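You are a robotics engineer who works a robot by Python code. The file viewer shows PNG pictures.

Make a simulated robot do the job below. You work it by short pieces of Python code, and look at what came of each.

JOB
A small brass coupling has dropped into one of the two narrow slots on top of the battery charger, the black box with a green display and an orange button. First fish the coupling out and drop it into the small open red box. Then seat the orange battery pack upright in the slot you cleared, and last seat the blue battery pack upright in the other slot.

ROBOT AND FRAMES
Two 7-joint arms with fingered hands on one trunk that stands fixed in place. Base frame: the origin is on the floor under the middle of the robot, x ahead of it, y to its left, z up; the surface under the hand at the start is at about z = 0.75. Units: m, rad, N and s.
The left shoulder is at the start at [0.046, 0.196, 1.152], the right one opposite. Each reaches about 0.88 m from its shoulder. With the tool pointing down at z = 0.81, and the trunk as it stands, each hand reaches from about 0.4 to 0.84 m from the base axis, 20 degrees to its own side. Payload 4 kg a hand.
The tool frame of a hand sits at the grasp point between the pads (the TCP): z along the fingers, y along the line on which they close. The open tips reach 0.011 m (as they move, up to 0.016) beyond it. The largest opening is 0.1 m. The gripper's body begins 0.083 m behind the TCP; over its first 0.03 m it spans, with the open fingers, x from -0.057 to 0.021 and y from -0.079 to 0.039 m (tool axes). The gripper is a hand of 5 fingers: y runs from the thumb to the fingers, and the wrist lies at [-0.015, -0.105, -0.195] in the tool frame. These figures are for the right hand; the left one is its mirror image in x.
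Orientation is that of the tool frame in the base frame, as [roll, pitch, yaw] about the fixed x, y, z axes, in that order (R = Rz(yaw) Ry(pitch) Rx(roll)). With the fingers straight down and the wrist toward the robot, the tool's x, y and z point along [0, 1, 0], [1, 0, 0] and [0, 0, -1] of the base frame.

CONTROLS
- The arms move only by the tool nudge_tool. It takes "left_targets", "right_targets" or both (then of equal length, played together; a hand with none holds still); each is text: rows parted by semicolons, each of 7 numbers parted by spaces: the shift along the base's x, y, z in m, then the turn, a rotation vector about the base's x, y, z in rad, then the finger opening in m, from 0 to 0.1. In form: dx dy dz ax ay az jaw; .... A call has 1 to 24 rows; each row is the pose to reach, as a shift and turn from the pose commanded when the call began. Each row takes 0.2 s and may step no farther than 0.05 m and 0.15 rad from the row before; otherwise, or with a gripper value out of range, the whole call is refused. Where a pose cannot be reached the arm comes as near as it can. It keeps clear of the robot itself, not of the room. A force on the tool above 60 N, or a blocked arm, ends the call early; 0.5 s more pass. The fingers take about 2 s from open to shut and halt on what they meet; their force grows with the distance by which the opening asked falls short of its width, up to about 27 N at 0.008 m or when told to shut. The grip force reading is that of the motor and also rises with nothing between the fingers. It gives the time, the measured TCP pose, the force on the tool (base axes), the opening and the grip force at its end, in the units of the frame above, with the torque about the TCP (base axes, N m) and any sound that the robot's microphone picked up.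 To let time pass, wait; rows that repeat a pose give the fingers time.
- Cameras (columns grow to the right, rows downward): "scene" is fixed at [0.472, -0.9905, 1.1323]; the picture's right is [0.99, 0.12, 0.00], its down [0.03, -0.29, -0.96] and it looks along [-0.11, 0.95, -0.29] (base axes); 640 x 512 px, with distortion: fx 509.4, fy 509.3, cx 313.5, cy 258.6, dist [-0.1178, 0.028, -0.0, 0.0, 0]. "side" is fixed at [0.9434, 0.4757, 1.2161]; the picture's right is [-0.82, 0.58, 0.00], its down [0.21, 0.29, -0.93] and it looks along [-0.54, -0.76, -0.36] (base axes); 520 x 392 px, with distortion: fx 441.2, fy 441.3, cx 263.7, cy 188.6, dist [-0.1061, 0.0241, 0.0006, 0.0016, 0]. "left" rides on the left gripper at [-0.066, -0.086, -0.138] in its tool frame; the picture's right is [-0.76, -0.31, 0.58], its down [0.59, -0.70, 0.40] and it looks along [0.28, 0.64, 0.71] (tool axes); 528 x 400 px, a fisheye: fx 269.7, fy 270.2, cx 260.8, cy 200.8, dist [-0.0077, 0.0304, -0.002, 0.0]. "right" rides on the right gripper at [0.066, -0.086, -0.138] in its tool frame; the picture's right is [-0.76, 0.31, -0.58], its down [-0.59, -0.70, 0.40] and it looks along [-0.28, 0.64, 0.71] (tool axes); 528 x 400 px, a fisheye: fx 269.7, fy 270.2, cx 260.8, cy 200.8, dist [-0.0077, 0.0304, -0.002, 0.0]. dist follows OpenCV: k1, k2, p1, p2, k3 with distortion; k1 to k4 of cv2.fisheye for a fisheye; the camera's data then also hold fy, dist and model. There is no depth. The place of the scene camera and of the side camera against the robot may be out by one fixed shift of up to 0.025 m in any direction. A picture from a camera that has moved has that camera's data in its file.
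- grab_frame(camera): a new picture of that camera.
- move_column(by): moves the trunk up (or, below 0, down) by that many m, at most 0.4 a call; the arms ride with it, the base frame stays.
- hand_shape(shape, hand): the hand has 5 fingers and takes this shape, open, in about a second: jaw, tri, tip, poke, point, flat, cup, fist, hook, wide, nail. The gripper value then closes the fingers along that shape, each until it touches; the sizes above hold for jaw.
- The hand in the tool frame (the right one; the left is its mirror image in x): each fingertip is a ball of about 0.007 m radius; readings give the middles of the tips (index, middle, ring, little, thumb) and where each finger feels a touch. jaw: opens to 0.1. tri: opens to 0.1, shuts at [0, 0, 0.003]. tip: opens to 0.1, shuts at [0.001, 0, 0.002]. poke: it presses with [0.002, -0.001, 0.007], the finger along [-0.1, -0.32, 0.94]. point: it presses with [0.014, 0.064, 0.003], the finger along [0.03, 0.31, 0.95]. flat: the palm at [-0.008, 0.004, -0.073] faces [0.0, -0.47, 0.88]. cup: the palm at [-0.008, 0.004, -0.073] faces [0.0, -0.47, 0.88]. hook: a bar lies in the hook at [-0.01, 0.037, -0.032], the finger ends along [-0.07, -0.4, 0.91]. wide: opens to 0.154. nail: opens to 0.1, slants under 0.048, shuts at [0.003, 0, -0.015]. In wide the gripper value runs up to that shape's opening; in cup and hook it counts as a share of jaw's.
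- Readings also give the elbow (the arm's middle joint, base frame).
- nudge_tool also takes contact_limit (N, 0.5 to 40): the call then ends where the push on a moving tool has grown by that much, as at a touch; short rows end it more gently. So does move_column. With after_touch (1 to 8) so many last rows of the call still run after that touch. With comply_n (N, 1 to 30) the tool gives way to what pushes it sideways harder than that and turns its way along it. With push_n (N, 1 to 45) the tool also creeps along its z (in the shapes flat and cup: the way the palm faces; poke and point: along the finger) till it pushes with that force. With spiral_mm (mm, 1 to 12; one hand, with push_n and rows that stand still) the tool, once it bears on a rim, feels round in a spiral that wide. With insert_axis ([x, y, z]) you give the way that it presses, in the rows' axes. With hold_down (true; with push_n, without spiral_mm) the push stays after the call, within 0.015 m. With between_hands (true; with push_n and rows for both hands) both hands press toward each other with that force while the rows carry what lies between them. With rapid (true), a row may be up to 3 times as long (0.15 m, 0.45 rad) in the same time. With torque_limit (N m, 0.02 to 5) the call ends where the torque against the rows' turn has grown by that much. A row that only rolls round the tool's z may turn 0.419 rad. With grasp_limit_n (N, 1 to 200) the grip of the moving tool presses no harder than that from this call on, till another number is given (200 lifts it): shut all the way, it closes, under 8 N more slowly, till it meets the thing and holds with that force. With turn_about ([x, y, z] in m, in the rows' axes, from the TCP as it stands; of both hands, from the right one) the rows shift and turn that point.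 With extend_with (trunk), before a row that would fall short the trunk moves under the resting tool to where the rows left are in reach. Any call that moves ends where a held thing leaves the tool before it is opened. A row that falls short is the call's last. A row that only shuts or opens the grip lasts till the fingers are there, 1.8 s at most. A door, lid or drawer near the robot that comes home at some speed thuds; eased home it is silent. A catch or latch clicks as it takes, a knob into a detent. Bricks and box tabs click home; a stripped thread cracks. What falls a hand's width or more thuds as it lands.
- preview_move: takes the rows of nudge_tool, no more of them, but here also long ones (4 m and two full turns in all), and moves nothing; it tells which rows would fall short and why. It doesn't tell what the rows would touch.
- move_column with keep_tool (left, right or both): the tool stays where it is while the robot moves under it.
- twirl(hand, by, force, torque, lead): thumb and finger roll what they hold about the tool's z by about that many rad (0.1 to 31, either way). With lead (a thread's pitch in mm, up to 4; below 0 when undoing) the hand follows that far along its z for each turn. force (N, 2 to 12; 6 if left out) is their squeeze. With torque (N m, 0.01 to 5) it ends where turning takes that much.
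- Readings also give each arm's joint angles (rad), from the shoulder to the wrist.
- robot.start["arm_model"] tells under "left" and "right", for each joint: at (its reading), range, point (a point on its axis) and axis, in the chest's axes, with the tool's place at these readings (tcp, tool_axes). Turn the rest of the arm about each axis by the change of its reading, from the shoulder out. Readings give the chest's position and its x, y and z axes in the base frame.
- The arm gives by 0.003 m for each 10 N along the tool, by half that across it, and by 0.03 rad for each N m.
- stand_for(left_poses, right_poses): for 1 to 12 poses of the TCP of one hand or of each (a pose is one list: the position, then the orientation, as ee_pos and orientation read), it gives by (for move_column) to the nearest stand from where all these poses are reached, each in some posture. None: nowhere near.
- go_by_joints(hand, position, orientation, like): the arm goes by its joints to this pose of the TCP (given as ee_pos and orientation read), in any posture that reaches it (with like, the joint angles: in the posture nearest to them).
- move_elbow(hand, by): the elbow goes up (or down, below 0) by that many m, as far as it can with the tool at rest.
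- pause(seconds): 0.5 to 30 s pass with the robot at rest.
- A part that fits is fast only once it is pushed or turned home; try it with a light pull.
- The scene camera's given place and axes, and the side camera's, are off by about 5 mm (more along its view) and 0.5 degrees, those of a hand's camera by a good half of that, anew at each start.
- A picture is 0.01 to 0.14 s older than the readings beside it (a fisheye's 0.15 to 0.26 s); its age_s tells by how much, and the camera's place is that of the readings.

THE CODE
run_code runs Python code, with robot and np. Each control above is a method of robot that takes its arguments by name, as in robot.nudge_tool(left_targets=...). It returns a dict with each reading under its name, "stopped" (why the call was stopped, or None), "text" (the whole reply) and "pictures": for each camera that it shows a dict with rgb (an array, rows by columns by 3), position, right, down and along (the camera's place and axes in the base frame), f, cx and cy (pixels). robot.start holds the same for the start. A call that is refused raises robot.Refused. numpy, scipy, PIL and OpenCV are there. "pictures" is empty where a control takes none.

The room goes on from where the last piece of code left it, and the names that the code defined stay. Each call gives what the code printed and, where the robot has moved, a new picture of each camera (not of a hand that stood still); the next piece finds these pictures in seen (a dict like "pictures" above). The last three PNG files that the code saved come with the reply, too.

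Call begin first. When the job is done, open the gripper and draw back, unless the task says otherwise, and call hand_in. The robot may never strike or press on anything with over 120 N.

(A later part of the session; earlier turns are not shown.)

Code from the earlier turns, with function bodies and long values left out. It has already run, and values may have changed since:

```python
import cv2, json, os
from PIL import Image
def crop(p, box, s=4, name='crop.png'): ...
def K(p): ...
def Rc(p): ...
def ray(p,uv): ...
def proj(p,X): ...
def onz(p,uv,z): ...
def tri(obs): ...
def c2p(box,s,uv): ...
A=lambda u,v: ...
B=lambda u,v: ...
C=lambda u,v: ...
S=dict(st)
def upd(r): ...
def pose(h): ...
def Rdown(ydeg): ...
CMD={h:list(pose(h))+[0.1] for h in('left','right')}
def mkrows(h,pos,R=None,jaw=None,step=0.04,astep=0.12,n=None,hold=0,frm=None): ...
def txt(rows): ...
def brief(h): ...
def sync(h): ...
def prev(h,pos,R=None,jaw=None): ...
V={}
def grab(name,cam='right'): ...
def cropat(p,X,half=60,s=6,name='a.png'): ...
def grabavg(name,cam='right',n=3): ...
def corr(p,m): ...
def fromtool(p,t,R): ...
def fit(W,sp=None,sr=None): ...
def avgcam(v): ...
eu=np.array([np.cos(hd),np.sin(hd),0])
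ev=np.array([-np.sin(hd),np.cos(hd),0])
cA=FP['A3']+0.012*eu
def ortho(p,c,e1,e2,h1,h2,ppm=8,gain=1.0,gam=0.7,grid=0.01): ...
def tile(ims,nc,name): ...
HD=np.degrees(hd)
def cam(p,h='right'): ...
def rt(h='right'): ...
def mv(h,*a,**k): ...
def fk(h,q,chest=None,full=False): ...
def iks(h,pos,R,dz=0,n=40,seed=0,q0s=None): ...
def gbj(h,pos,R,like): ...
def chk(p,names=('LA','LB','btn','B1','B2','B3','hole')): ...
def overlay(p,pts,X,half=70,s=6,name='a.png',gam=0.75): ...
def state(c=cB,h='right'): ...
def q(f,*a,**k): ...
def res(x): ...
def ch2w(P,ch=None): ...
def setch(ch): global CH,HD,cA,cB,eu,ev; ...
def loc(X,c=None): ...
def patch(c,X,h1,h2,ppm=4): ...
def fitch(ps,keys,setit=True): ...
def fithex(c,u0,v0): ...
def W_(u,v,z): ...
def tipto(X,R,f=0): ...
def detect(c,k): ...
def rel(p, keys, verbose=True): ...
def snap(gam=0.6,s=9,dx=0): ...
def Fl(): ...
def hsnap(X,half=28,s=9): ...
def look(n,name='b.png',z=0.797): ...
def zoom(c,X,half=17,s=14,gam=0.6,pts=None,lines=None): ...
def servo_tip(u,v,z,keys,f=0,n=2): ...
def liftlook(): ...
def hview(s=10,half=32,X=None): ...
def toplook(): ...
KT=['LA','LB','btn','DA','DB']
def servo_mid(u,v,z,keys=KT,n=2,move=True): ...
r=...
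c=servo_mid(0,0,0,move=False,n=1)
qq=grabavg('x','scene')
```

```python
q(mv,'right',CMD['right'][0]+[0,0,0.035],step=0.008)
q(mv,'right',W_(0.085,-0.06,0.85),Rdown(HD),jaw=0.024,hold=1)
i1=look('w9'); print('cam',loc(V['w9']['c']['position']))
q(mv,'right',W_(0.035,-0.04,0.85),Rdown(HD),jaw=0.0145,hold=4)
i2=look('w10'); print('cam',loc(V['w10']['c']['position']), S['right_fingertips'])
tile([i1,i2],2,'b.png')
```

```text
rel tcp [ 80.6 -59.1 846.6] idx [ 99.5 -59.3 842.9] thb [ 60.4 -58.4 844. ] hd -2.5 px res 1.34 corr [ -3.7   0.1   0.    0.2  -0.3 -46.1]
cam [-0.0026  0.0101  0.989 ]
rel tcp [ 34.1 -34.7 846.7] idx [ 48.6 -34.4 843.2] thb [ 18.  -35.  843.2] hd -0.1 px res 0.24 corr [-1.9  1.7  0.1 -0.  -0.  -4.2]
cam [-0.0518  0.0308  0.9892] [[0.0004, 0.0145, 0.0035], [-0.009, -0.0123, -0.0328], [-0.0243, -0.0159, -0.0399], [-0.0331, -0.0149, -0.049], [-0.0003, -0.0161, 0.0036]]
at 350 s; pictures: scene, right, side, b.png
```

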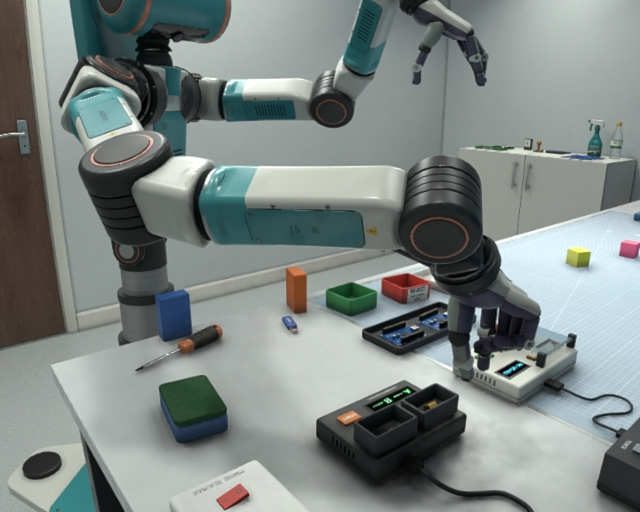

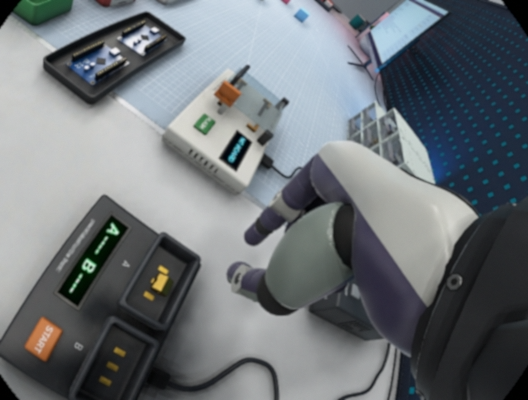

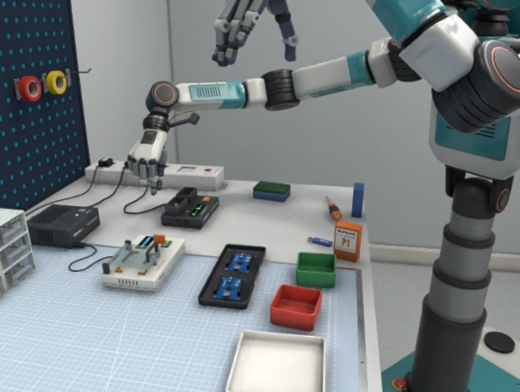

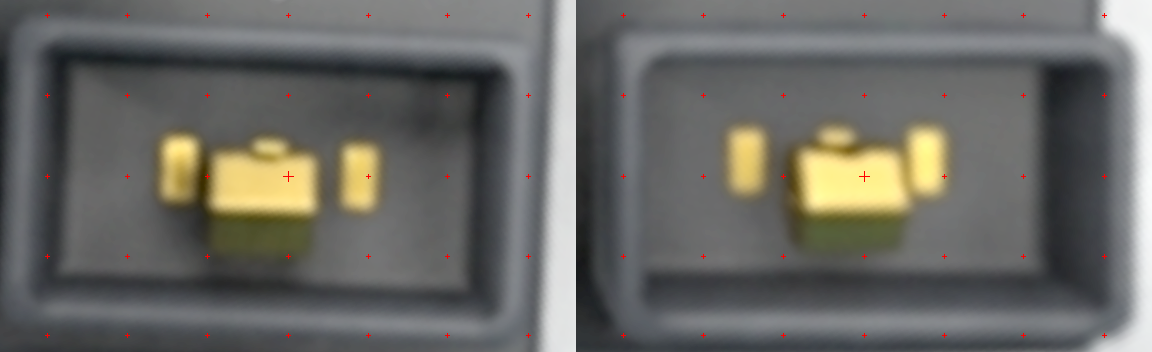

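```python
q(mv,'right',W_(0.0,-0.005,0.85),Rdown(HD-1),hold=1)
q(mv,'right',W_(0.0,-0.005,0.825),step=0.010,hold=2)
servo_mid(-0.0005,-0.0033,0.815)
servo_mid(-0.0005,-0.0033,0.808)
c=servo_mid(0,0,0,move=False,n=1)
t,Rt,c=rel(V['sv'],KT); m=loc(t+Rt.apply(V['sv']['tips'][[0,4]].mean(0)))
base=CMD['right'][0]+(0-m[0])*eu+(-0.0033-m[1])*ev+[0,0,-t[2]]
for u,z in ((-0.0005,0.8035),(-0.0003,0.801),(0.0008,0.7992),(0.002,0.7975)):
    r=q(mv,'right',base+u*eu+[0,0,z],step=0.0007,hold=2,contact_limit=2.5)
    tl=state(cA)
    if r['stopped']: break
c=servo_mid(0,0,0,move=False,n=1); state(cA)
Image.fromarray(zoom(c,W_(0.0025,-0.0035,0.797),45,10,pts=np.array([W_(-0.0009,-0.0033,0.798)]))).save('a.png'); Image.fromarray(snap(s=12)).save('b.png'); state(cA)
```

```text
rel tcp [  0.8  -1.  823.4] idx [ 15.3  -0.9 819.9] thb [-15.3  -1.  819.8] hd -1.1 px res 0.14 corr [-1.9  2.1 -1.  -0.2  0.4 -4.6]
rel tcp [  0.7  -1.1 823.5] idx [ 15.2  -1.  820. ] thb [-15.4  -1.1 819.9] hd -1.1 px res 0.14 corr [-1.8  2.1 -0.9 -0.3  0.3 -4.4]
tcp [ -0.2  -6.2 815.9] idx [ 14.3  -6.  812.4] thb [-16.3  -6.2 812.3] F [-0.02, 0.25, 0.19] grip 0.0 w 0.0139 touch None
rel tcp [ -0.4  -4.3 815. ] idx [ 14.1  -4.2 811.5] thb [-16.5  -4.3 811.4] hd -1.1 px res 0.15 corr [-1.7  1.3 -0.9 -0.2  0.3 -4.2]
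rel tcp [ -0.3  -4.2 815. ] idx [ 14.2  -4.1 811.6] thb [-16.4  -4.2 811.4] hd -1.1 px res 0.14 corr [-1.7  1.4 -0.8 -0.2  0.3 -4. ]
tcp [  1.4  -5.2 808.7] idx [ 15.9  -5.  805.2] thb [-14.7  -5.3 805.1] F [0.12, 0.03, 0.53] grip 0.0 w 0.0139 touch None
rel tcp [  0.4  -3.3 808.1] idx [ 14.9  -3.2 804.7] thb [-15.7  -3.3 804.5] hd -1.1 px res 0.17 corr [-2.   1.4 -0.5 -0.2  0.2 -4.9]
rel tcp [  0.4  -3.3 808.1] idx [ 14.9  -3.2 804.7] thb [-15.7  -3.3 804.5] hd -1.1 px res 0.17 corr [-2.   1.4 -0.5 -0.2  0.2 -4.9]
tcp [  0.7  -5.4 805.1] idx [ 15.2  -5.2 801.6] thb [-15.4  -5.5 801.5] F [0.21, 0.23, -0.15] grip 0.0 w 0.0139 touch None
tcp [  0.   -6.2 801.5] idx [ 14.5  -6.1 798. ] thb [-16.1  -6.3 797.9] F [0.02, 0.05, 0.41] grip 0.1 w 0.0139 touch None
tcp [  1.7  -4.6 799.2] idx [ 16.2  -4.5 795.7] thb [-14.4  -4.7 795.6] F [0.19, -0.2, 0.12] grip 0.0 w 0.0139 touch None
tcp [  3.1  -3.4 797.6] idx [ 17.6  -3.2 794.1] thb [-12.6  -2.6 794.8] F [0.23, 0.06, -0.1] grip 0.2 w 0.0139 touch None
rel tcp [  2.8  -2.8 797.3] idx [ 17.3  -2.7 793.8] thb [-13.   -1.9 794.5] hd -1.1 px res 0.15 corr [-1.5  1.3 -0.7 -0.2  0.2 -5.5]
tcp [  3.   -3.4 797.6] idx [ 17.5  -3.2 794.1] thb [-12.8  -2.6 794.8] F [-0.07, -0.28, 0.13] grip 0.1 w 0.0139 touch None
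tcp [  3.1  -3.5 797.6] idx [ 17.6  -3.3 794.1] thb [-12.7  -2.7 794.8] F [-0.18, -0.11, 0.5] grip 0.0 w 0.0139 touch None
at 365 s; pictures: scene, right, side, a.png, b.png
```

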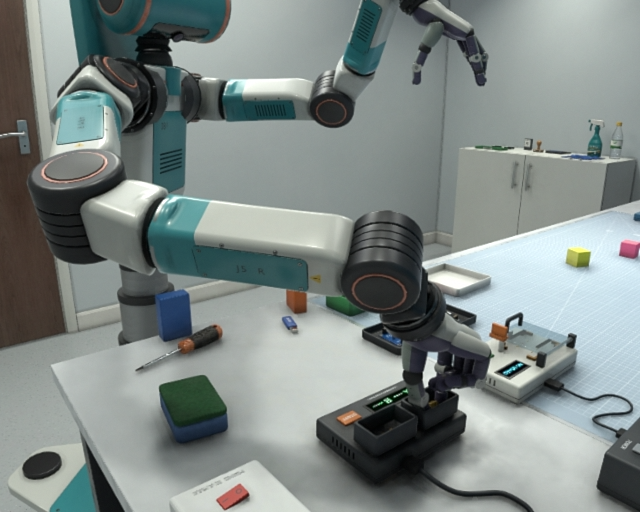

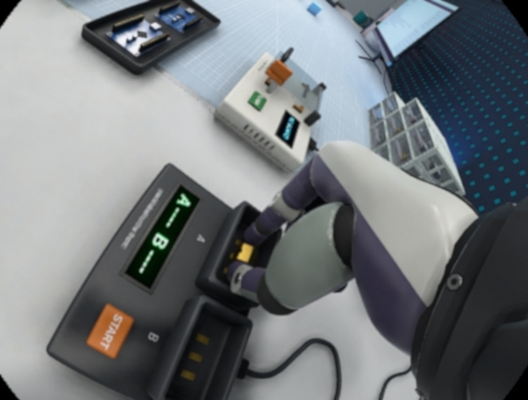

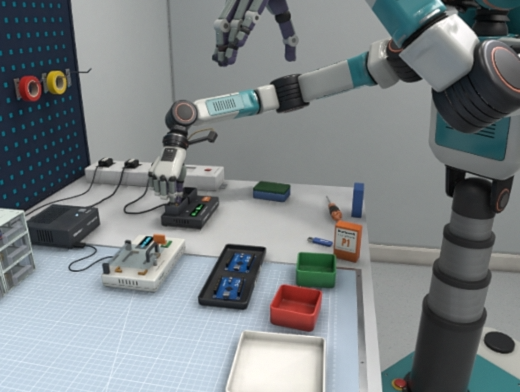

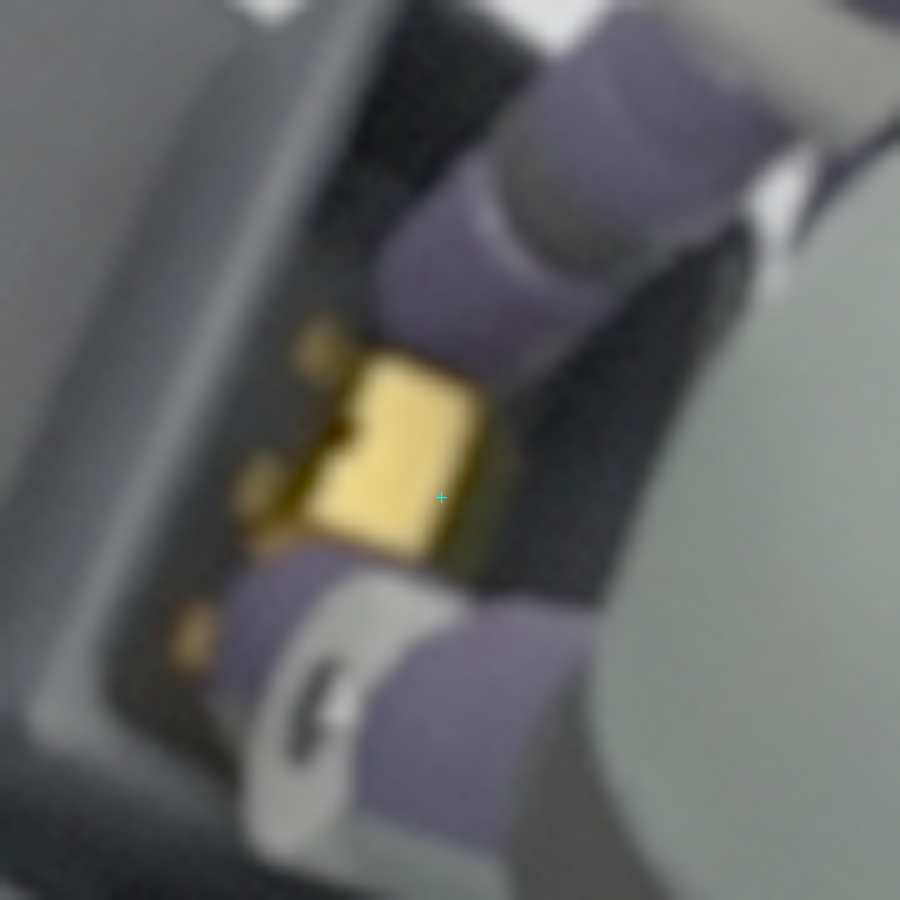

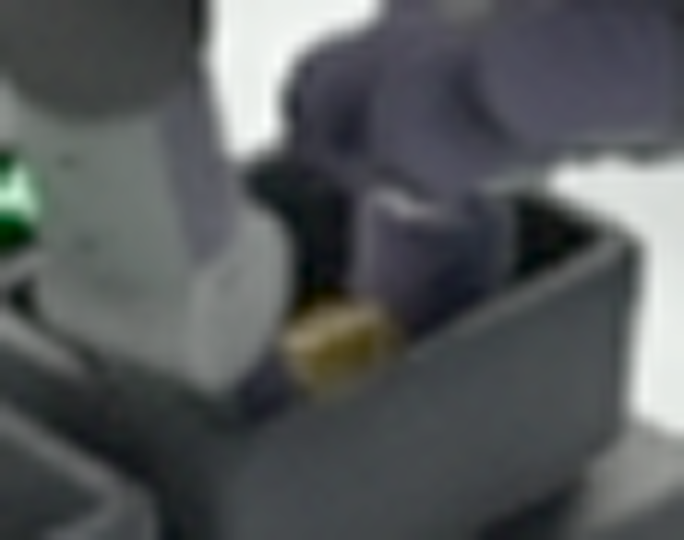

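```python
for i in range(3):
    r=q(mv,'right',CMD['right'][0]+[0,0,-0.001]+(0.0004*eu-0.0005*ev if i<2 else 0),step=0.0005,hold=3,contact_limit=3); tl=state(cA)
    if r['stopped'] or (tl and min(x[1][2] for x in tl)<790): break
c=servo_mid(0,0,0,move=False,n=1); state(cA)
Image.fromarray(zoom(c,W_(0.0025,-0.0035,0.797),45,10,pts=np.array([W_(-0.0009,-0.0033,0.798)]))).save('a.png')
```

```text
tcp [  3.7  -4.4 796.6] idx [ 18.2  -4.3 793.1] thb [-12.1  -3.6 793.8] F [0.03, -0.08, -0.27] grip 0.1 w 0.0139 touch None
tcp [  3.7  -6.1 795.8] idx [ 18.2  -6.  792.3] thb [-12.1  -5.3 793. ] F [0.26, 0.3, 0.56] grip 0.0 w 0.0132 touch [(4, [-19.0, -4.1, 790.8])]
tcp [  4.7  -6.  796. ] idx [ 19.2  -5.8 792.5] thb [ -9.5  -5.5 792.9] F [-0.27, -0.04, 2.06] grip 0.1 w 0.0141 touch [(4, [-11.0, -2.9, 784.3])]
rel tcp [  3.2  -4.1 796. ] idx [ 17.8  -4.  792.5] thb [-10.9  -3.6 792.8] hd -1.1 px res 0.17 corr [-2.2  1.1 -0.7 -0.2  0.2 -4.1]
tcp [  4.9  -6.  796.2] idx [ 19.4  -5.9 792.7] thb [ -9.3  -5.5 793.1] F [-0.17, -0.24, 2.99] grip 0.0 w 0.0137 touch [(4, [-11.4, -2.7, 784.1])]
at 370 s; pictures: scene, side, a.png
```

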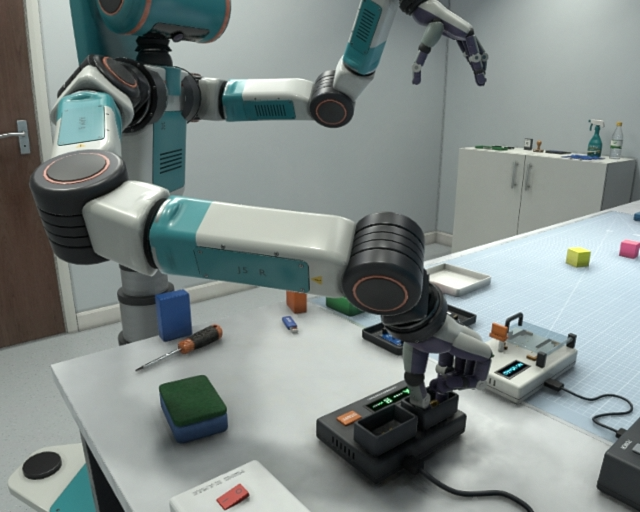

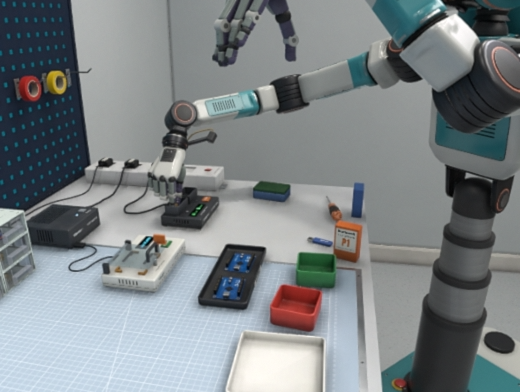

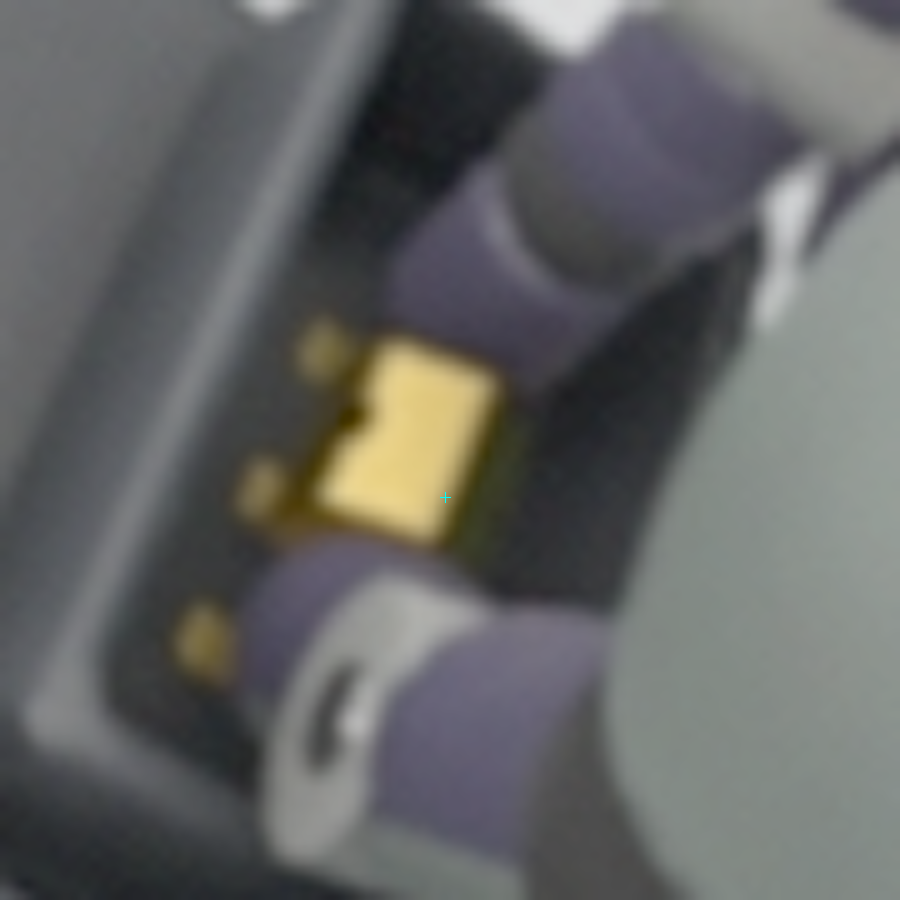

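```python
r=q(mv,'right',CMD['right'][0]+[0,0,0.0005],hold=1); state(cA)
r=q(mv,'right',jaw=0.0,hold=8,grasp_limit_n=5); state(cA); print(S['right_fingertips'])
c=servo_mid(0,0,0,move=False,n=1); state(cA)
Image.fromarray(zoom(c,pose('right')[0],35,12)).save('a.png'); G0=V['sv']
```

```text
tcp [  4.5  -5.8 796.5] idx [ 19.   -5.6 793. ] thb [-10.5  -6.6 792.7] F [-0.1, 0.0, 1.6] grip 0.1 w 0.0138 touch [(4, [-12.3, -1.8, 784.2])]
tcp [  4.3  -5.8 795.6] idx [ 19.1  -4.3 792.9] thb [ -5.6  -6.  792.4] F [-0.13, 0.02, 0.54] grip 5.3 w 0.017 touch [(0, [14.0, -4.8, 792.6]), (4, [1.6, -6.5, 793.7])]
[[0.0018, 0.0148, 0.0027], [-0.0072, -0.0147, -0.0445], [-0.0235, -0.0187, -0.0518], [-0.0307, -0.0166, -0.0612], [-0.0003, -0.0099, 0.0032]]
rel tcp [  2.8  -3.9 795.3] idx [ 17.7  -2.4 792.7] thb [ -6.3  -3.  793.3] hd -1.1 px res 0.17 corr [-2.4  0.9  0.1 -0.  -0.2 -3.9]
tcp [  4.2  -5.8 795.6] idx [ 19.   -4.2 792.9] thb [ -4.9  -5.  793.6] F [0.21, -0.07, 0.23] grip 5.3 w 0.0171 touch [(0, [13.4, -4.4, 793.0]), (4, [0.9, -4.8, 794.6])]
at 374 s; pictures: scene, right, side, a.png
```

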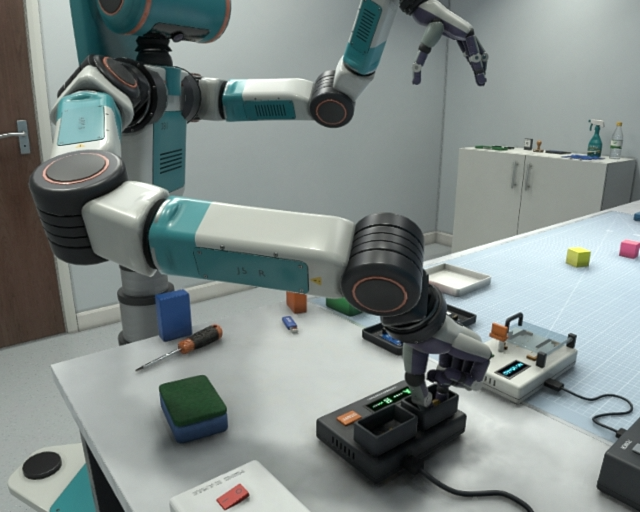

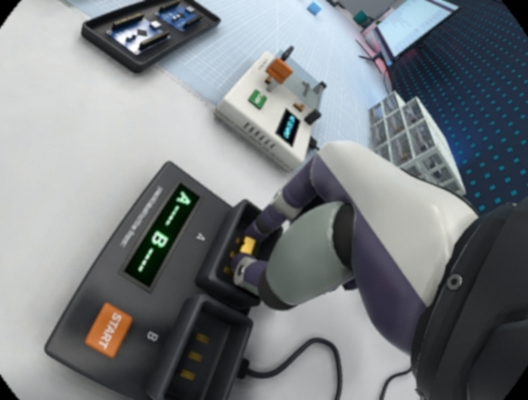

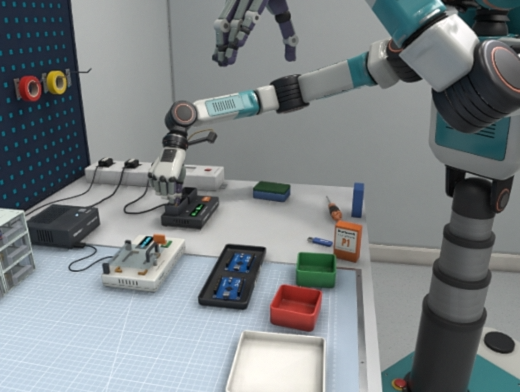

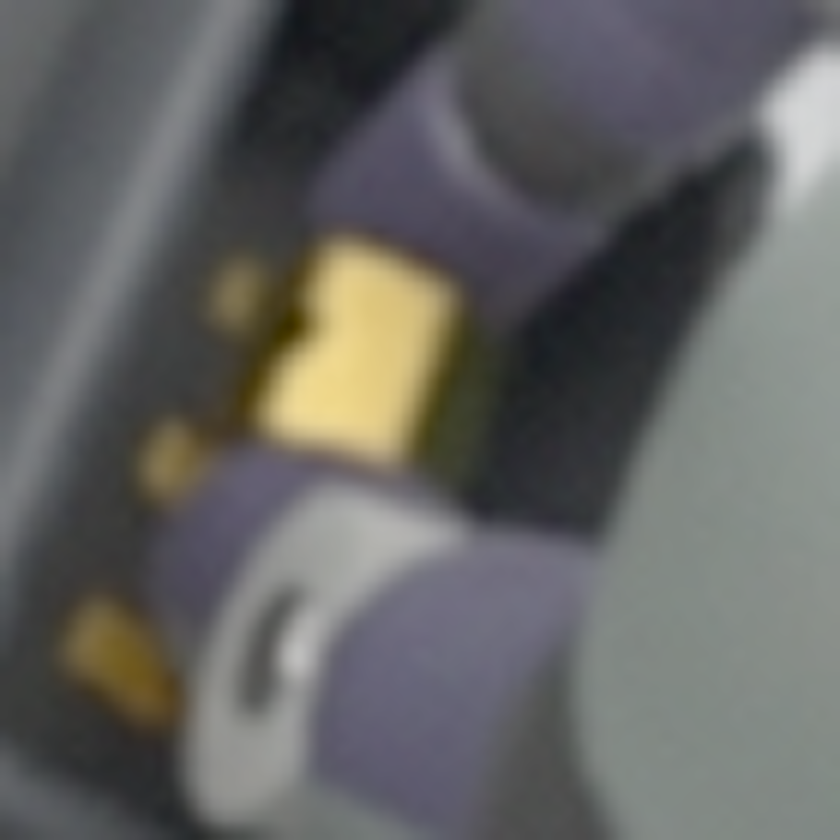

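```python
def fix(p,s=7):
    im=p['rgb'][220:280,220:280]; return cv2.resize((((im/255.)**0.7)*255).astype(np.uint8),None,fx=s,fy=s,interpolation=cv2.INTER_CUBIC)
def gold(p):
    im=p['rgb'][225:270,228:270].astype(float); f=im[...,0]-im[...,2]; w=np.clip(f/np.percentile(f,98)-0.6,0,0.2)
    yy,xx=np.mgrid[225:270,228:270]; return np.round([(xx*w).sum()/w.sum(),(yy*w).sum()/w.sum(),w.sum()/0.2],2)
ims=[fix(G0)]; print(gold(G0))
r=q(mv,'right',CMD['right'][0]+[0,0,0.008]-0.001*eu,step=0.002,hold=1); state(cA)
for i in range(5):
    p=grabavg('y',n=1); ims.append(fix(p)); print(S['time_s'],gold(p),S['right_finger_force'],S['right_fingertips'][0],S['right_fingertips'][4])
tile(ims,3,'a.png')
```

```text
[247.38 245.33 129.96]
tcp [  3.1  -5.9 803.7] idx [ 18.   -4.3 801. ] thb [ -6.   -5.1 801.7] F [0.1, -0.1, 0.0] grip 4.8 w 0.0171 touch [(0, [13.0, -5.1, 800.5]), (4, [0.2, -4.7, 801.9])]
375.6 [247.38 245.31 130.42] 5.0 [0.0018, 0.0148, 0.0027] [0.0007, -0.0091, 0.002]
376.2 [247.34 245.35 129.29] 5.8 [0.0018, 0.0148, 0.0027] [0.0007, -0.0091, 0.002]
376.8 [247.36 245.34 129.05] 5.7 [0.0018, 0.0148, 0.0027] [0.0007, -0.0091, 0.002]
377.4 [247.37 245.31 130.72] 4.6 [0.0018, 0.0148, 0.0027] [0.0007, -0.0091, 0.002]
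378.0 [247.37 245.3  130.89] 4.7 [0.0018, 0.0148, 0.0027] [0.0007, -0.0091, 0.002]
at 378 s; pictures: scene, right, side, a.png
```

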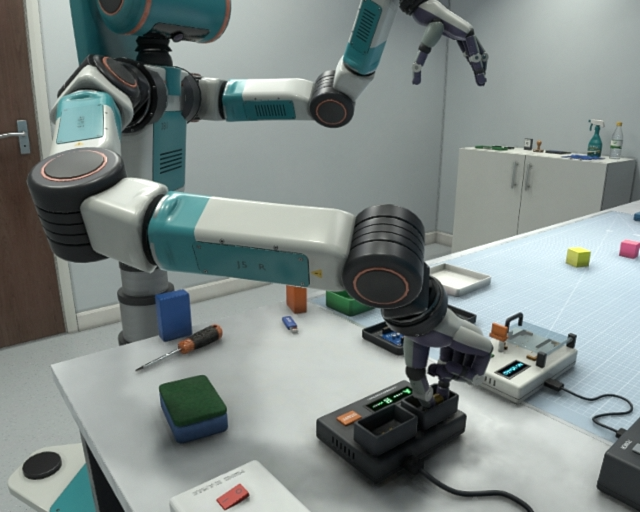

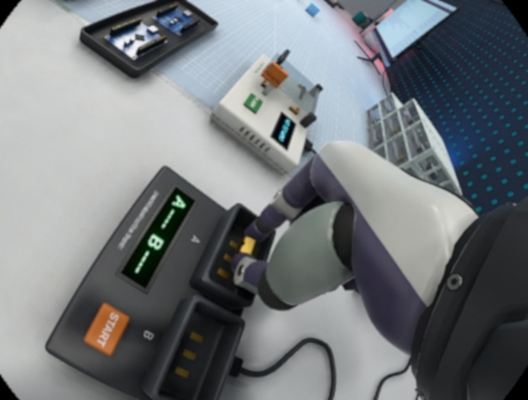

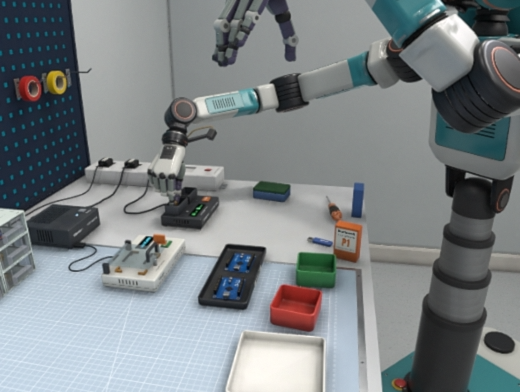

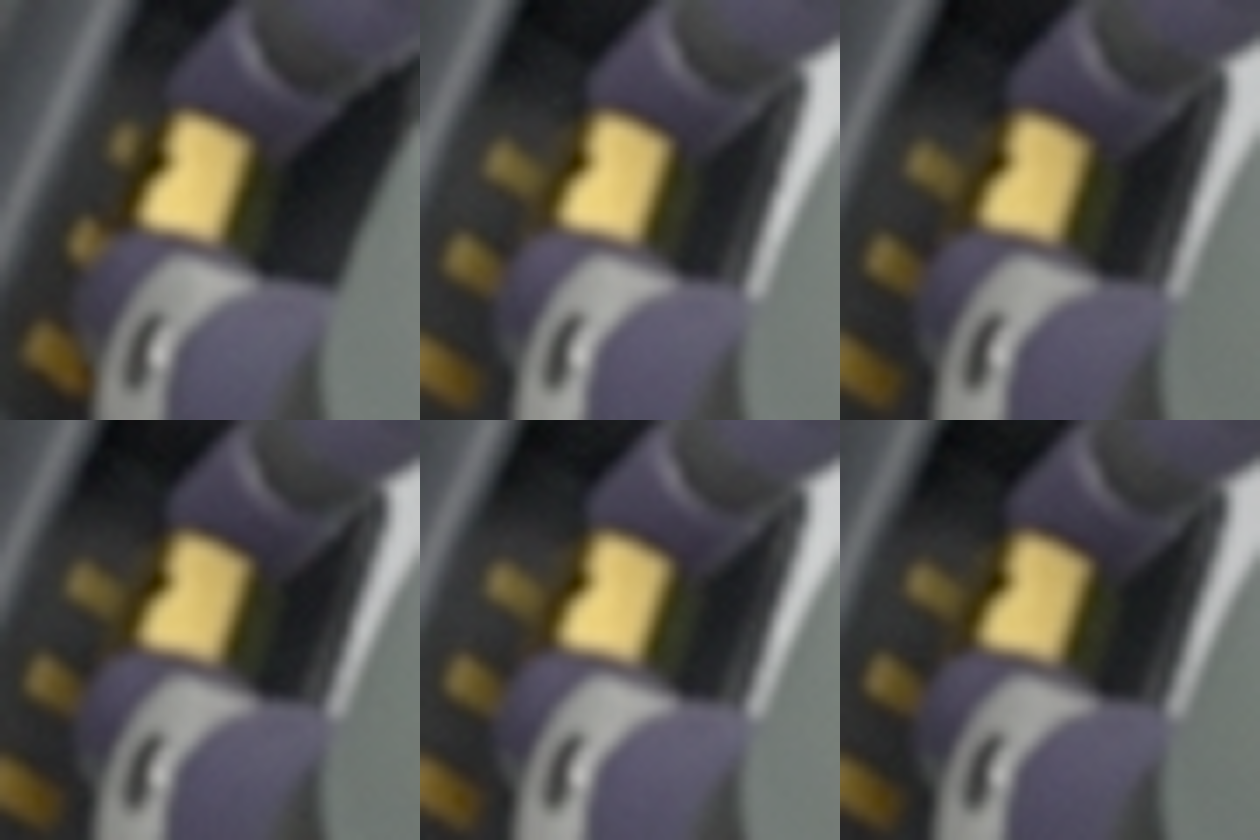

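```python
r=q(mv,'right',CMD['right'][0]+[0,0,0.02],step=0.003,hold=1); state(cA)
p=grabavg('y',n=1); print(gold(p)); ims=[fix(p)]
sync('left'); prev('left',[0.50,0.30,1.15])
r=mv('left',[0.50,0.30,1.15],step=0.025); state(cA)
p=grabavg('y',n=1); print(gold(p)); ims.append(fix(p)); tile(ims,2,'a.png')
prev('right',[0.547,0.007,0.87])
print(S['right_joint angles'])
```

```text
tcp [  2.8  -7.7 824.5] idx [ 17.6  -6.1 821.8] thb [ -6.3  -6.8 822.5] F [-0.1, 0.5, 0.2] grip 5.4 w 0.0171 touch [(0, [13.3, -7.3, 821.5]), (4, [0.3, -6.5, 822.7])]
[247.41 245.32 129.5 ]
every row is in reach
left fingertips at the last pose, as now bent (base frame): [[0.554, 0.294, 1.15], [0.556, 0.311, 1.146], [0.557, 0.328, 1.15], [0.552, 0.343, 1.171], [0.441, 0.3, 1.147]]
left pos [0.4986 0.2988 1.1491] rpy [180.    0.1  90. ] F [0.5, 0.8, 0.5] M [0.02, 0.0, 0.02] w 0.0997 grip 0.1 stopped None
tcp [  2.8  -7.7 824. ] idx [ 17.6  -6.1 821.3] thb [ -6.3  -6.8 822. ] F [-0.7, 0.2, -1.1] grip 4.7 w 0.0171 touch [(0, [13.4, -7.6, 821.2]), (4, [0.0, -7.0, 822.3])]
[247.2  245.55 131.33]
every row is in reach
right fingertips at the last pose, as now bent (base frame): [[0.557, 0.019, 0.866], [0.541, -0.008, 0.916], [0.549, -0.021, 0.922], [0.556, -0.027, 0.93], [0.539, 0.002, 0.867]]
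[0.857, 1.114, -0.737, 1.206, 1.74, -1.096, -0.923]
at 384 s; pictures: scene, right, left, side, a.png
```

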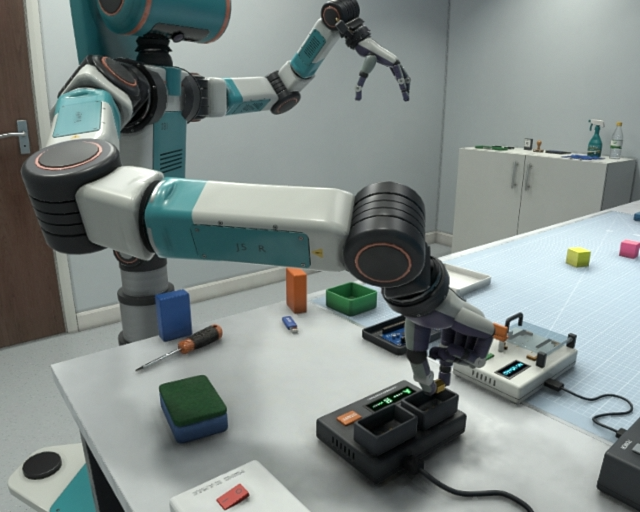

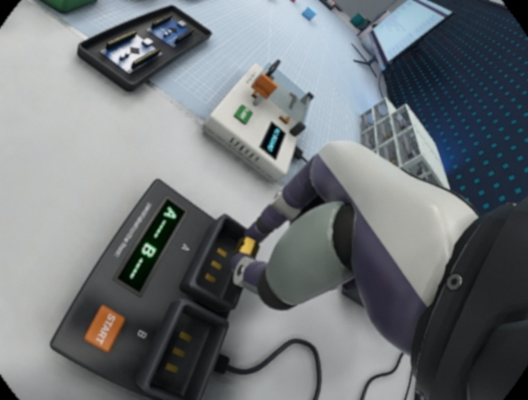

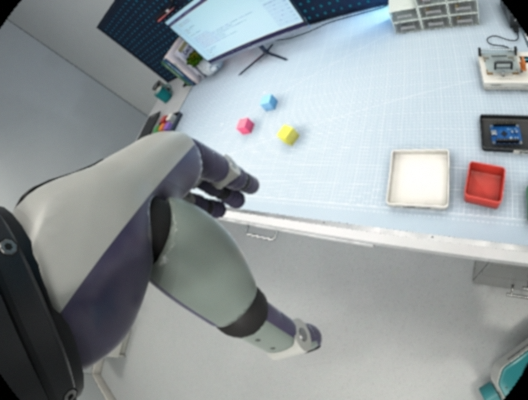

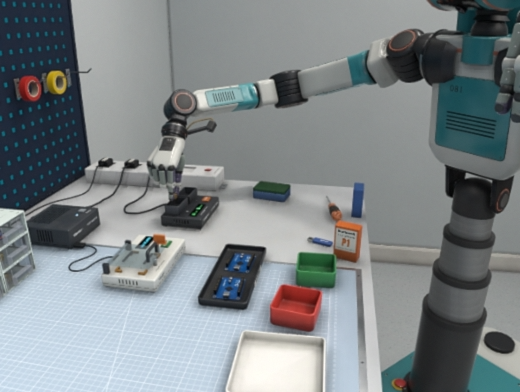

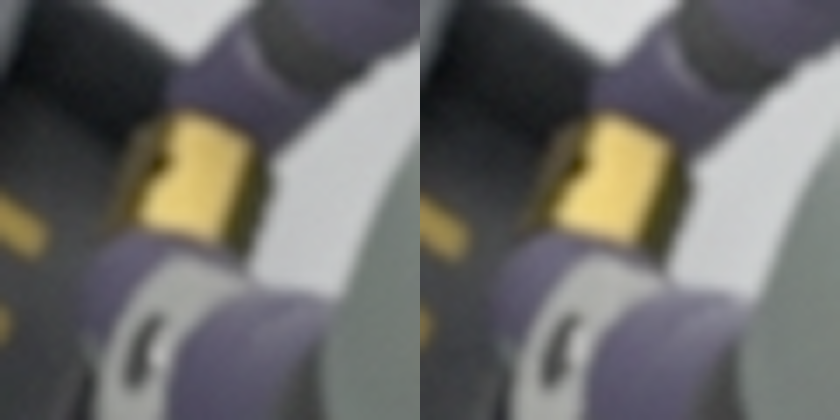

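```python
def smooth(h,pos,R=None,n=22,**kw):
    p0,R0,j0=CMD[h]; R=R0 if R is None else R
    d=np.array(pos,float)-p0; rv=(R*R0.inv()).as_rotvec()
    rows=[np.r_[d*s_,rv*s_,j0] for s_ in (1-np.cos(np.pi*np.arange(1,n+1)/n))/2]
    r=upd(robot.nudge_tool(**{h+'_targets':txt(rows)},**kw))
    if r['stopped'] or 'out of reach' in r['text']:
        print('!!',r['stopped'],[l for l in r['text'].split('\n') if 'reach' in l]); sync(h)
    else: CMD[h]=[np.array(pos,float),R,j0]
    brief(h); return r
r=smooth('right',CMD['right'][0]+[0,0,0.022],n=8)
if not r['stopped']: r=smooth('right',[0.52,-0.27,0.845])
p=grabavg('y',n=1); print(gold(p)); ims=[fix(p)]
if not r['stopped']: r=smooth('right',[0.535,-0.06,0.845])
p=grabavg('rb1',n=2); print(gold(p)); ims.append(fix(p)); tile(ims,2,'a.png'); state(cA)
cropat(cam(p),[0.547,0.007,0.78],60,7,'b.png')
```

```text
right pos [ 0.5645 -0.4547  0.8465] rpy [179.9   0.2 132.8] F [0.8, 0.9, -0.4] M [0.01, -0.01, -0.03] w 0.0163 grip 5.1 stopped None
right pos [ 0.5203 -0.2681  0.843 ] rpy [179.9   0.2 132.8] F [-0.4, -0.1, -0.4] M [-0.01, 0.0, -0.01] w 0.0164 grip 5.5 stopped None
[247.78 246.12 130.74]
right pos [ 0.5345 -0.0593  0.844 ] rpy [179.9   0.2 132.8] F [0.1, -0.1, -0.2] M [0.0, -0.01, -0.04] w 0.0173 grip 5.5 stopped None
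[246.53 244.98 142.08]
tcp [254.7 300.7 844. ] idx [269.5 302.3 841.3] thb [245.4 302.6 842.1] F [-0.22, -0.05, 0.02] grip 4.9 w 0.0173 touch [(0, [264.9, 302.2, 841.3]), (4, [251.4, 301.9, 841.7])]
b.png box (138, 137, 258, 257) s 7
at 396 s; pictures: scene, right, side, a.png, b.png
```

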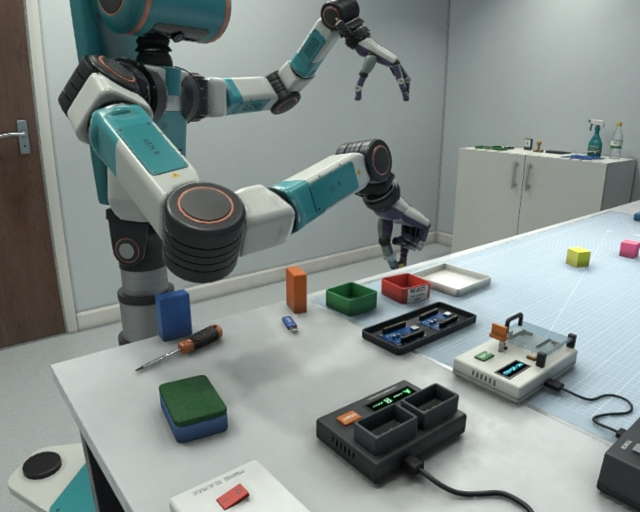

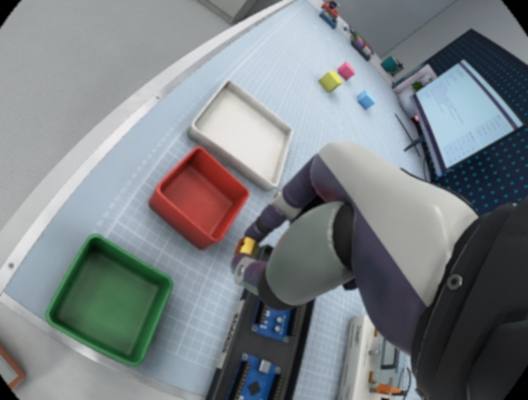

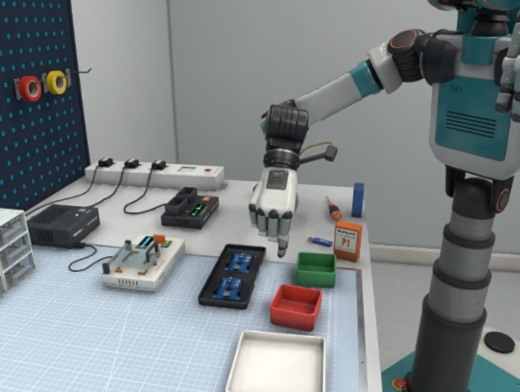

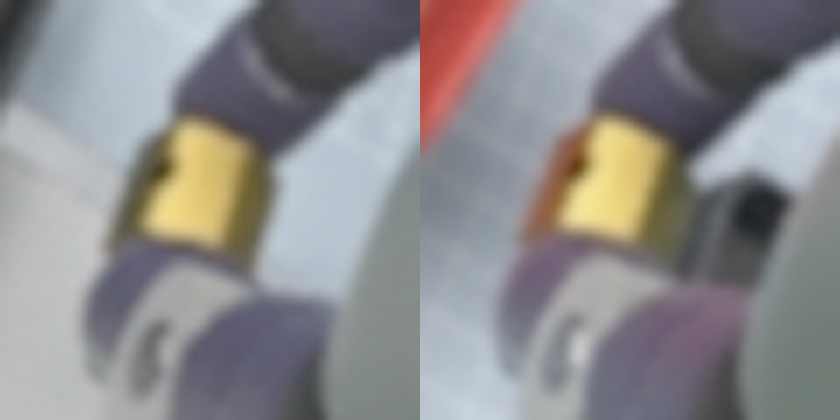

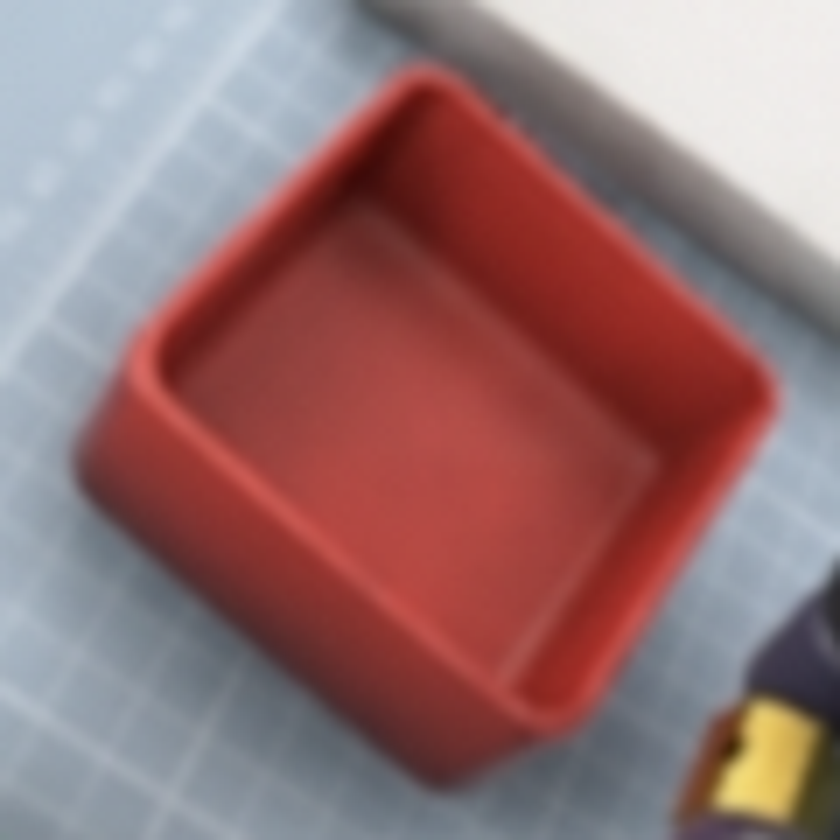

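```python
c=cam(V['rb1'])
cs=[c2p((138,137),7,uv) for uv in((425,62),(783,395),(555,745),(132,360))]
for z in(0.78,0.785,0.79):
    Pp=np.array([onz(c,uv,z) for uv in cs]); print(z,Pp.mean(0),np.linalg.norm(Pp-np.roll(Pp,1,0),axis=1),np.degrees(np.arctan2(*(Pp[0]-Pp[3])[[1,0]])))
print('foot',onz(c,c2p((138,137),7,(72,470)),0.752),onz(c,c2p((138,137),7,(440,795)),0.752),Pp)
RB=np.array([onz(c,uv,0.785) for uv in cs]).mean(0)
r=smooth('right',RB*[1,1,0]+[0,0,0.835]-0.002*eu,n=12)
p=grabavg('rb2',n=2); print(gold(p)); cropat(cam(p),RB,70,6,'b.png')
qq=grabavg('x','side',n=2); cropat(qq,RB+[0,0,0.02],50,8,'a.png')
```

```text
0.78 [0.5587 0.0125 0.78  ] [0.0705 0.0731 0.0716 0.0721] 37.53552229990787
0.785 [0.5554 0.0105 0.785 ] [0.0687 0.0713 0.0698 0.0703] 37.535522299907846
0.79 [0.5522 0.0085 0.79  ] [0.067  0.0695 0.0681 0.0686] 37.53552229990785
foot [0.5081 0.0175 0.752 ] [ 0.5479 -0.037   0.752 ] [[ 0.5585  0.0568  0.79  ]
 [ 0.5998  0.0009  0.79  ]
 [ 0.5452 -0.0398  0.79  ]
 [ 0.5054  0.016   0.79  ]]
right pos [0.5543 0.0105 0.8339] rpy [179.9   0.2 132.7] F [-0.2, 0.5, 0.2] M [0.0, -0.02, 0.05] w 0.0173 grip 5.0 stopped None
[239.92 242.87 297.69]
b.png box (148, 196, 288, 336) s 6
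a.png box (243, 242, 343, 342) s 8
at 400 s; pictures: scene, right, side, b.png, a.png
```

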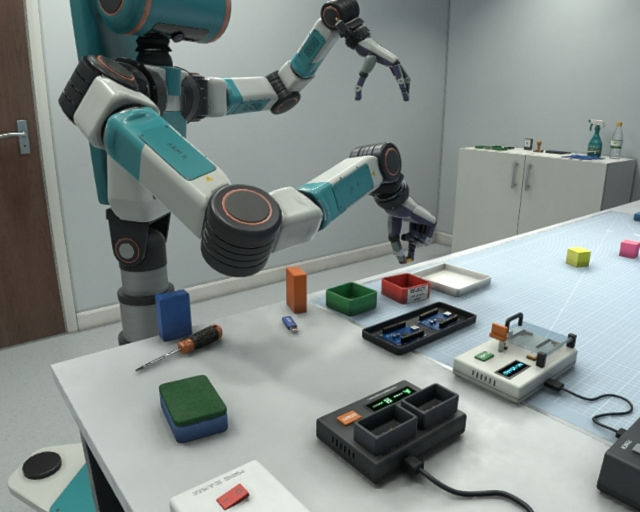

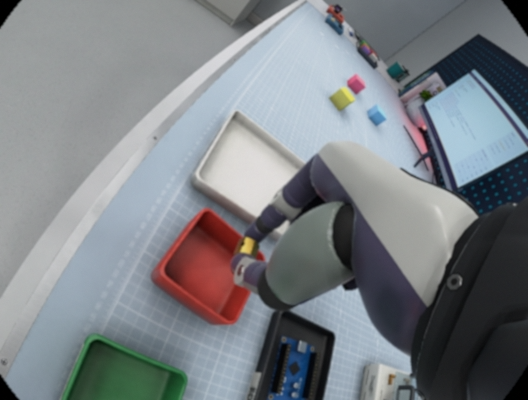

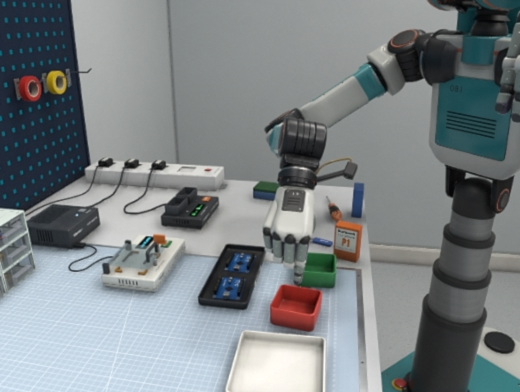

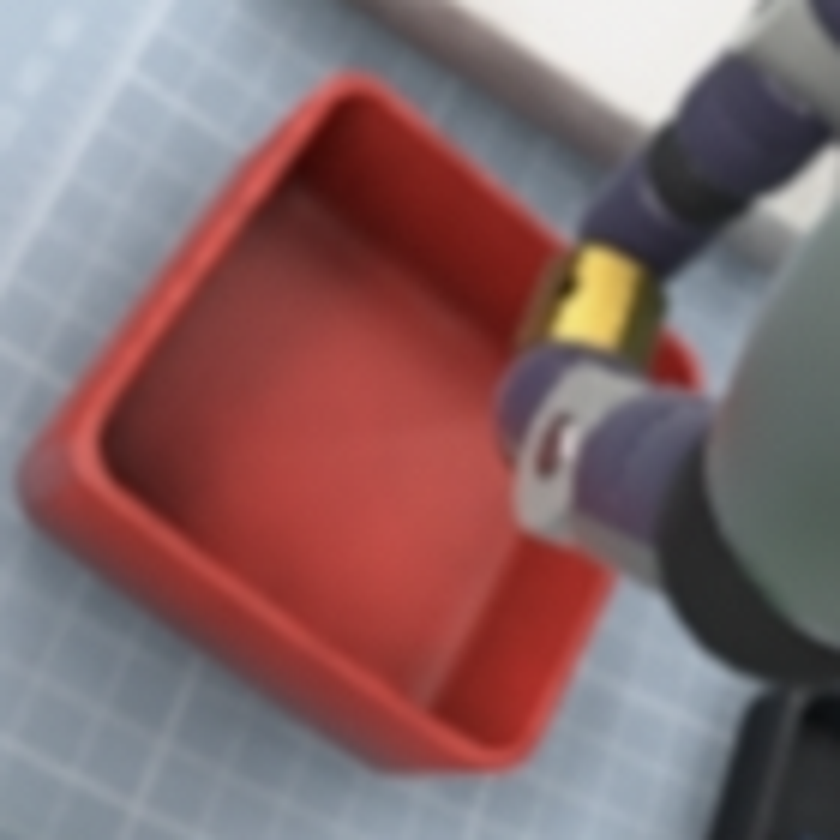

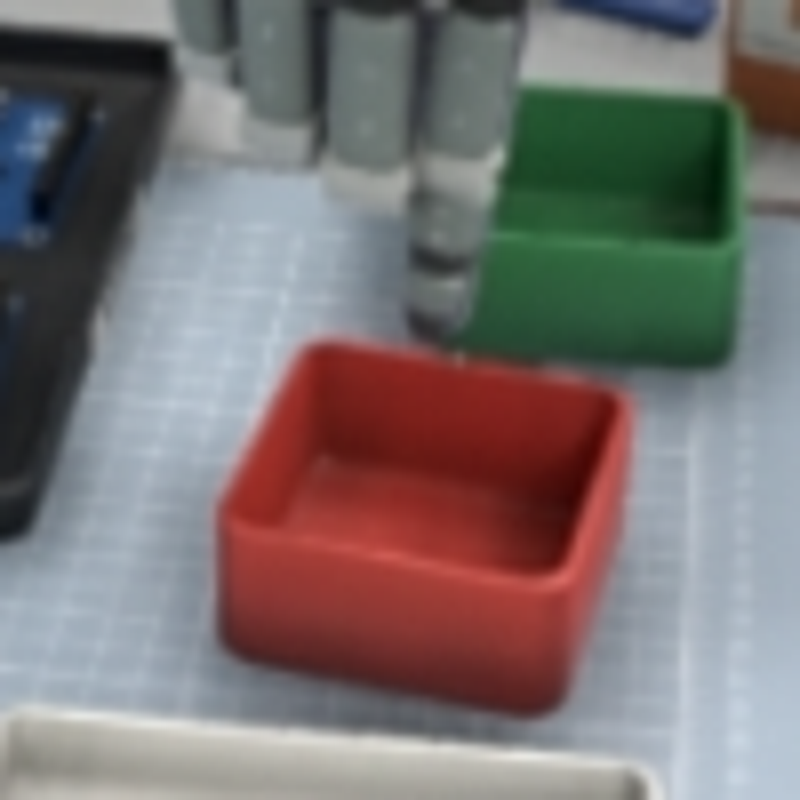

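```python
r=mv('right',CMD['right'][0]*[1,1,0]+[0,0,0.783],step=0.004,contact_limit=3,hold=1); state(cA)
p=grabavg('rb3',n=2); cropat(cam(p),RB,70,6,'a.png')
if not r['stopped']:
    r=mv('right',jaw=0.022,hold=5); state(cA); print([l for l in r['text'].split('\n') if 'sound' in l])
    r=mv('right',CMD['right'][0]+[0,0,0.05],step=0.008)
    r=mv('right',CMD['right'][0]+0.03*eu-0.04*ev+[0,0,0.02],hold=1)
    p=grabavg('rb4',n=2); cropat(cam(p),RB,70,6,'b.png')
```

```text
right pos [0.555  0.0107 0.7809] rpy [179.9   0.2 132.8] F [0.2, 0.5, -1.0] M [0.04, -0.02, -0.01] w 0.0173 grip 4.5 stopped None
tcp [317.8 337.1 780.9] idx [332.6 338.7 778.2] thb [308.5 339.  779. ] F [0.2, 0.5, -1.0] grip 4.5 w 0.0173 touch [(0, [327.8, 336.8, 778.1]), (4, [314.2, 338.3, 779.3])]
a.png box (185, 180, 325, 320) s 6
right pos [0.5548 0.011  0.7814] rpy [179.9   0.2 132.8] F [0.8, 0.1, 0.6] M [0.01, 0.03, -0.01] w 0.021 grip 0.0 stopped None
tcp [317.8 337.5 781.4] idx [335.4 337.3 776.3] thb [298.7 337.9 778.8] F [-0.04, -0.14, 0.06] grip 0.0 w 0.021 touch None
[]
right pos [0.5543 0.0112 0.8323] rpy [179.9   0.2 132.7] F [0.2, 0.1, -0.1] M [0.02, 0.01, 0.0] w 0.0209 grip 0.0 stopped None
right pos [0.6042 0.0018 0.8517] rpy [179.9   0.2 132.8] F [-0.3, 0.4, 0.3] M [-0.02, 0.0, 0.02] w 0.0209 grip 0.1 stopped None
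b.png box (82, 206, 222, 346) s 6
at 409 s; pictures: scene, right, side, a.png, b.png
```

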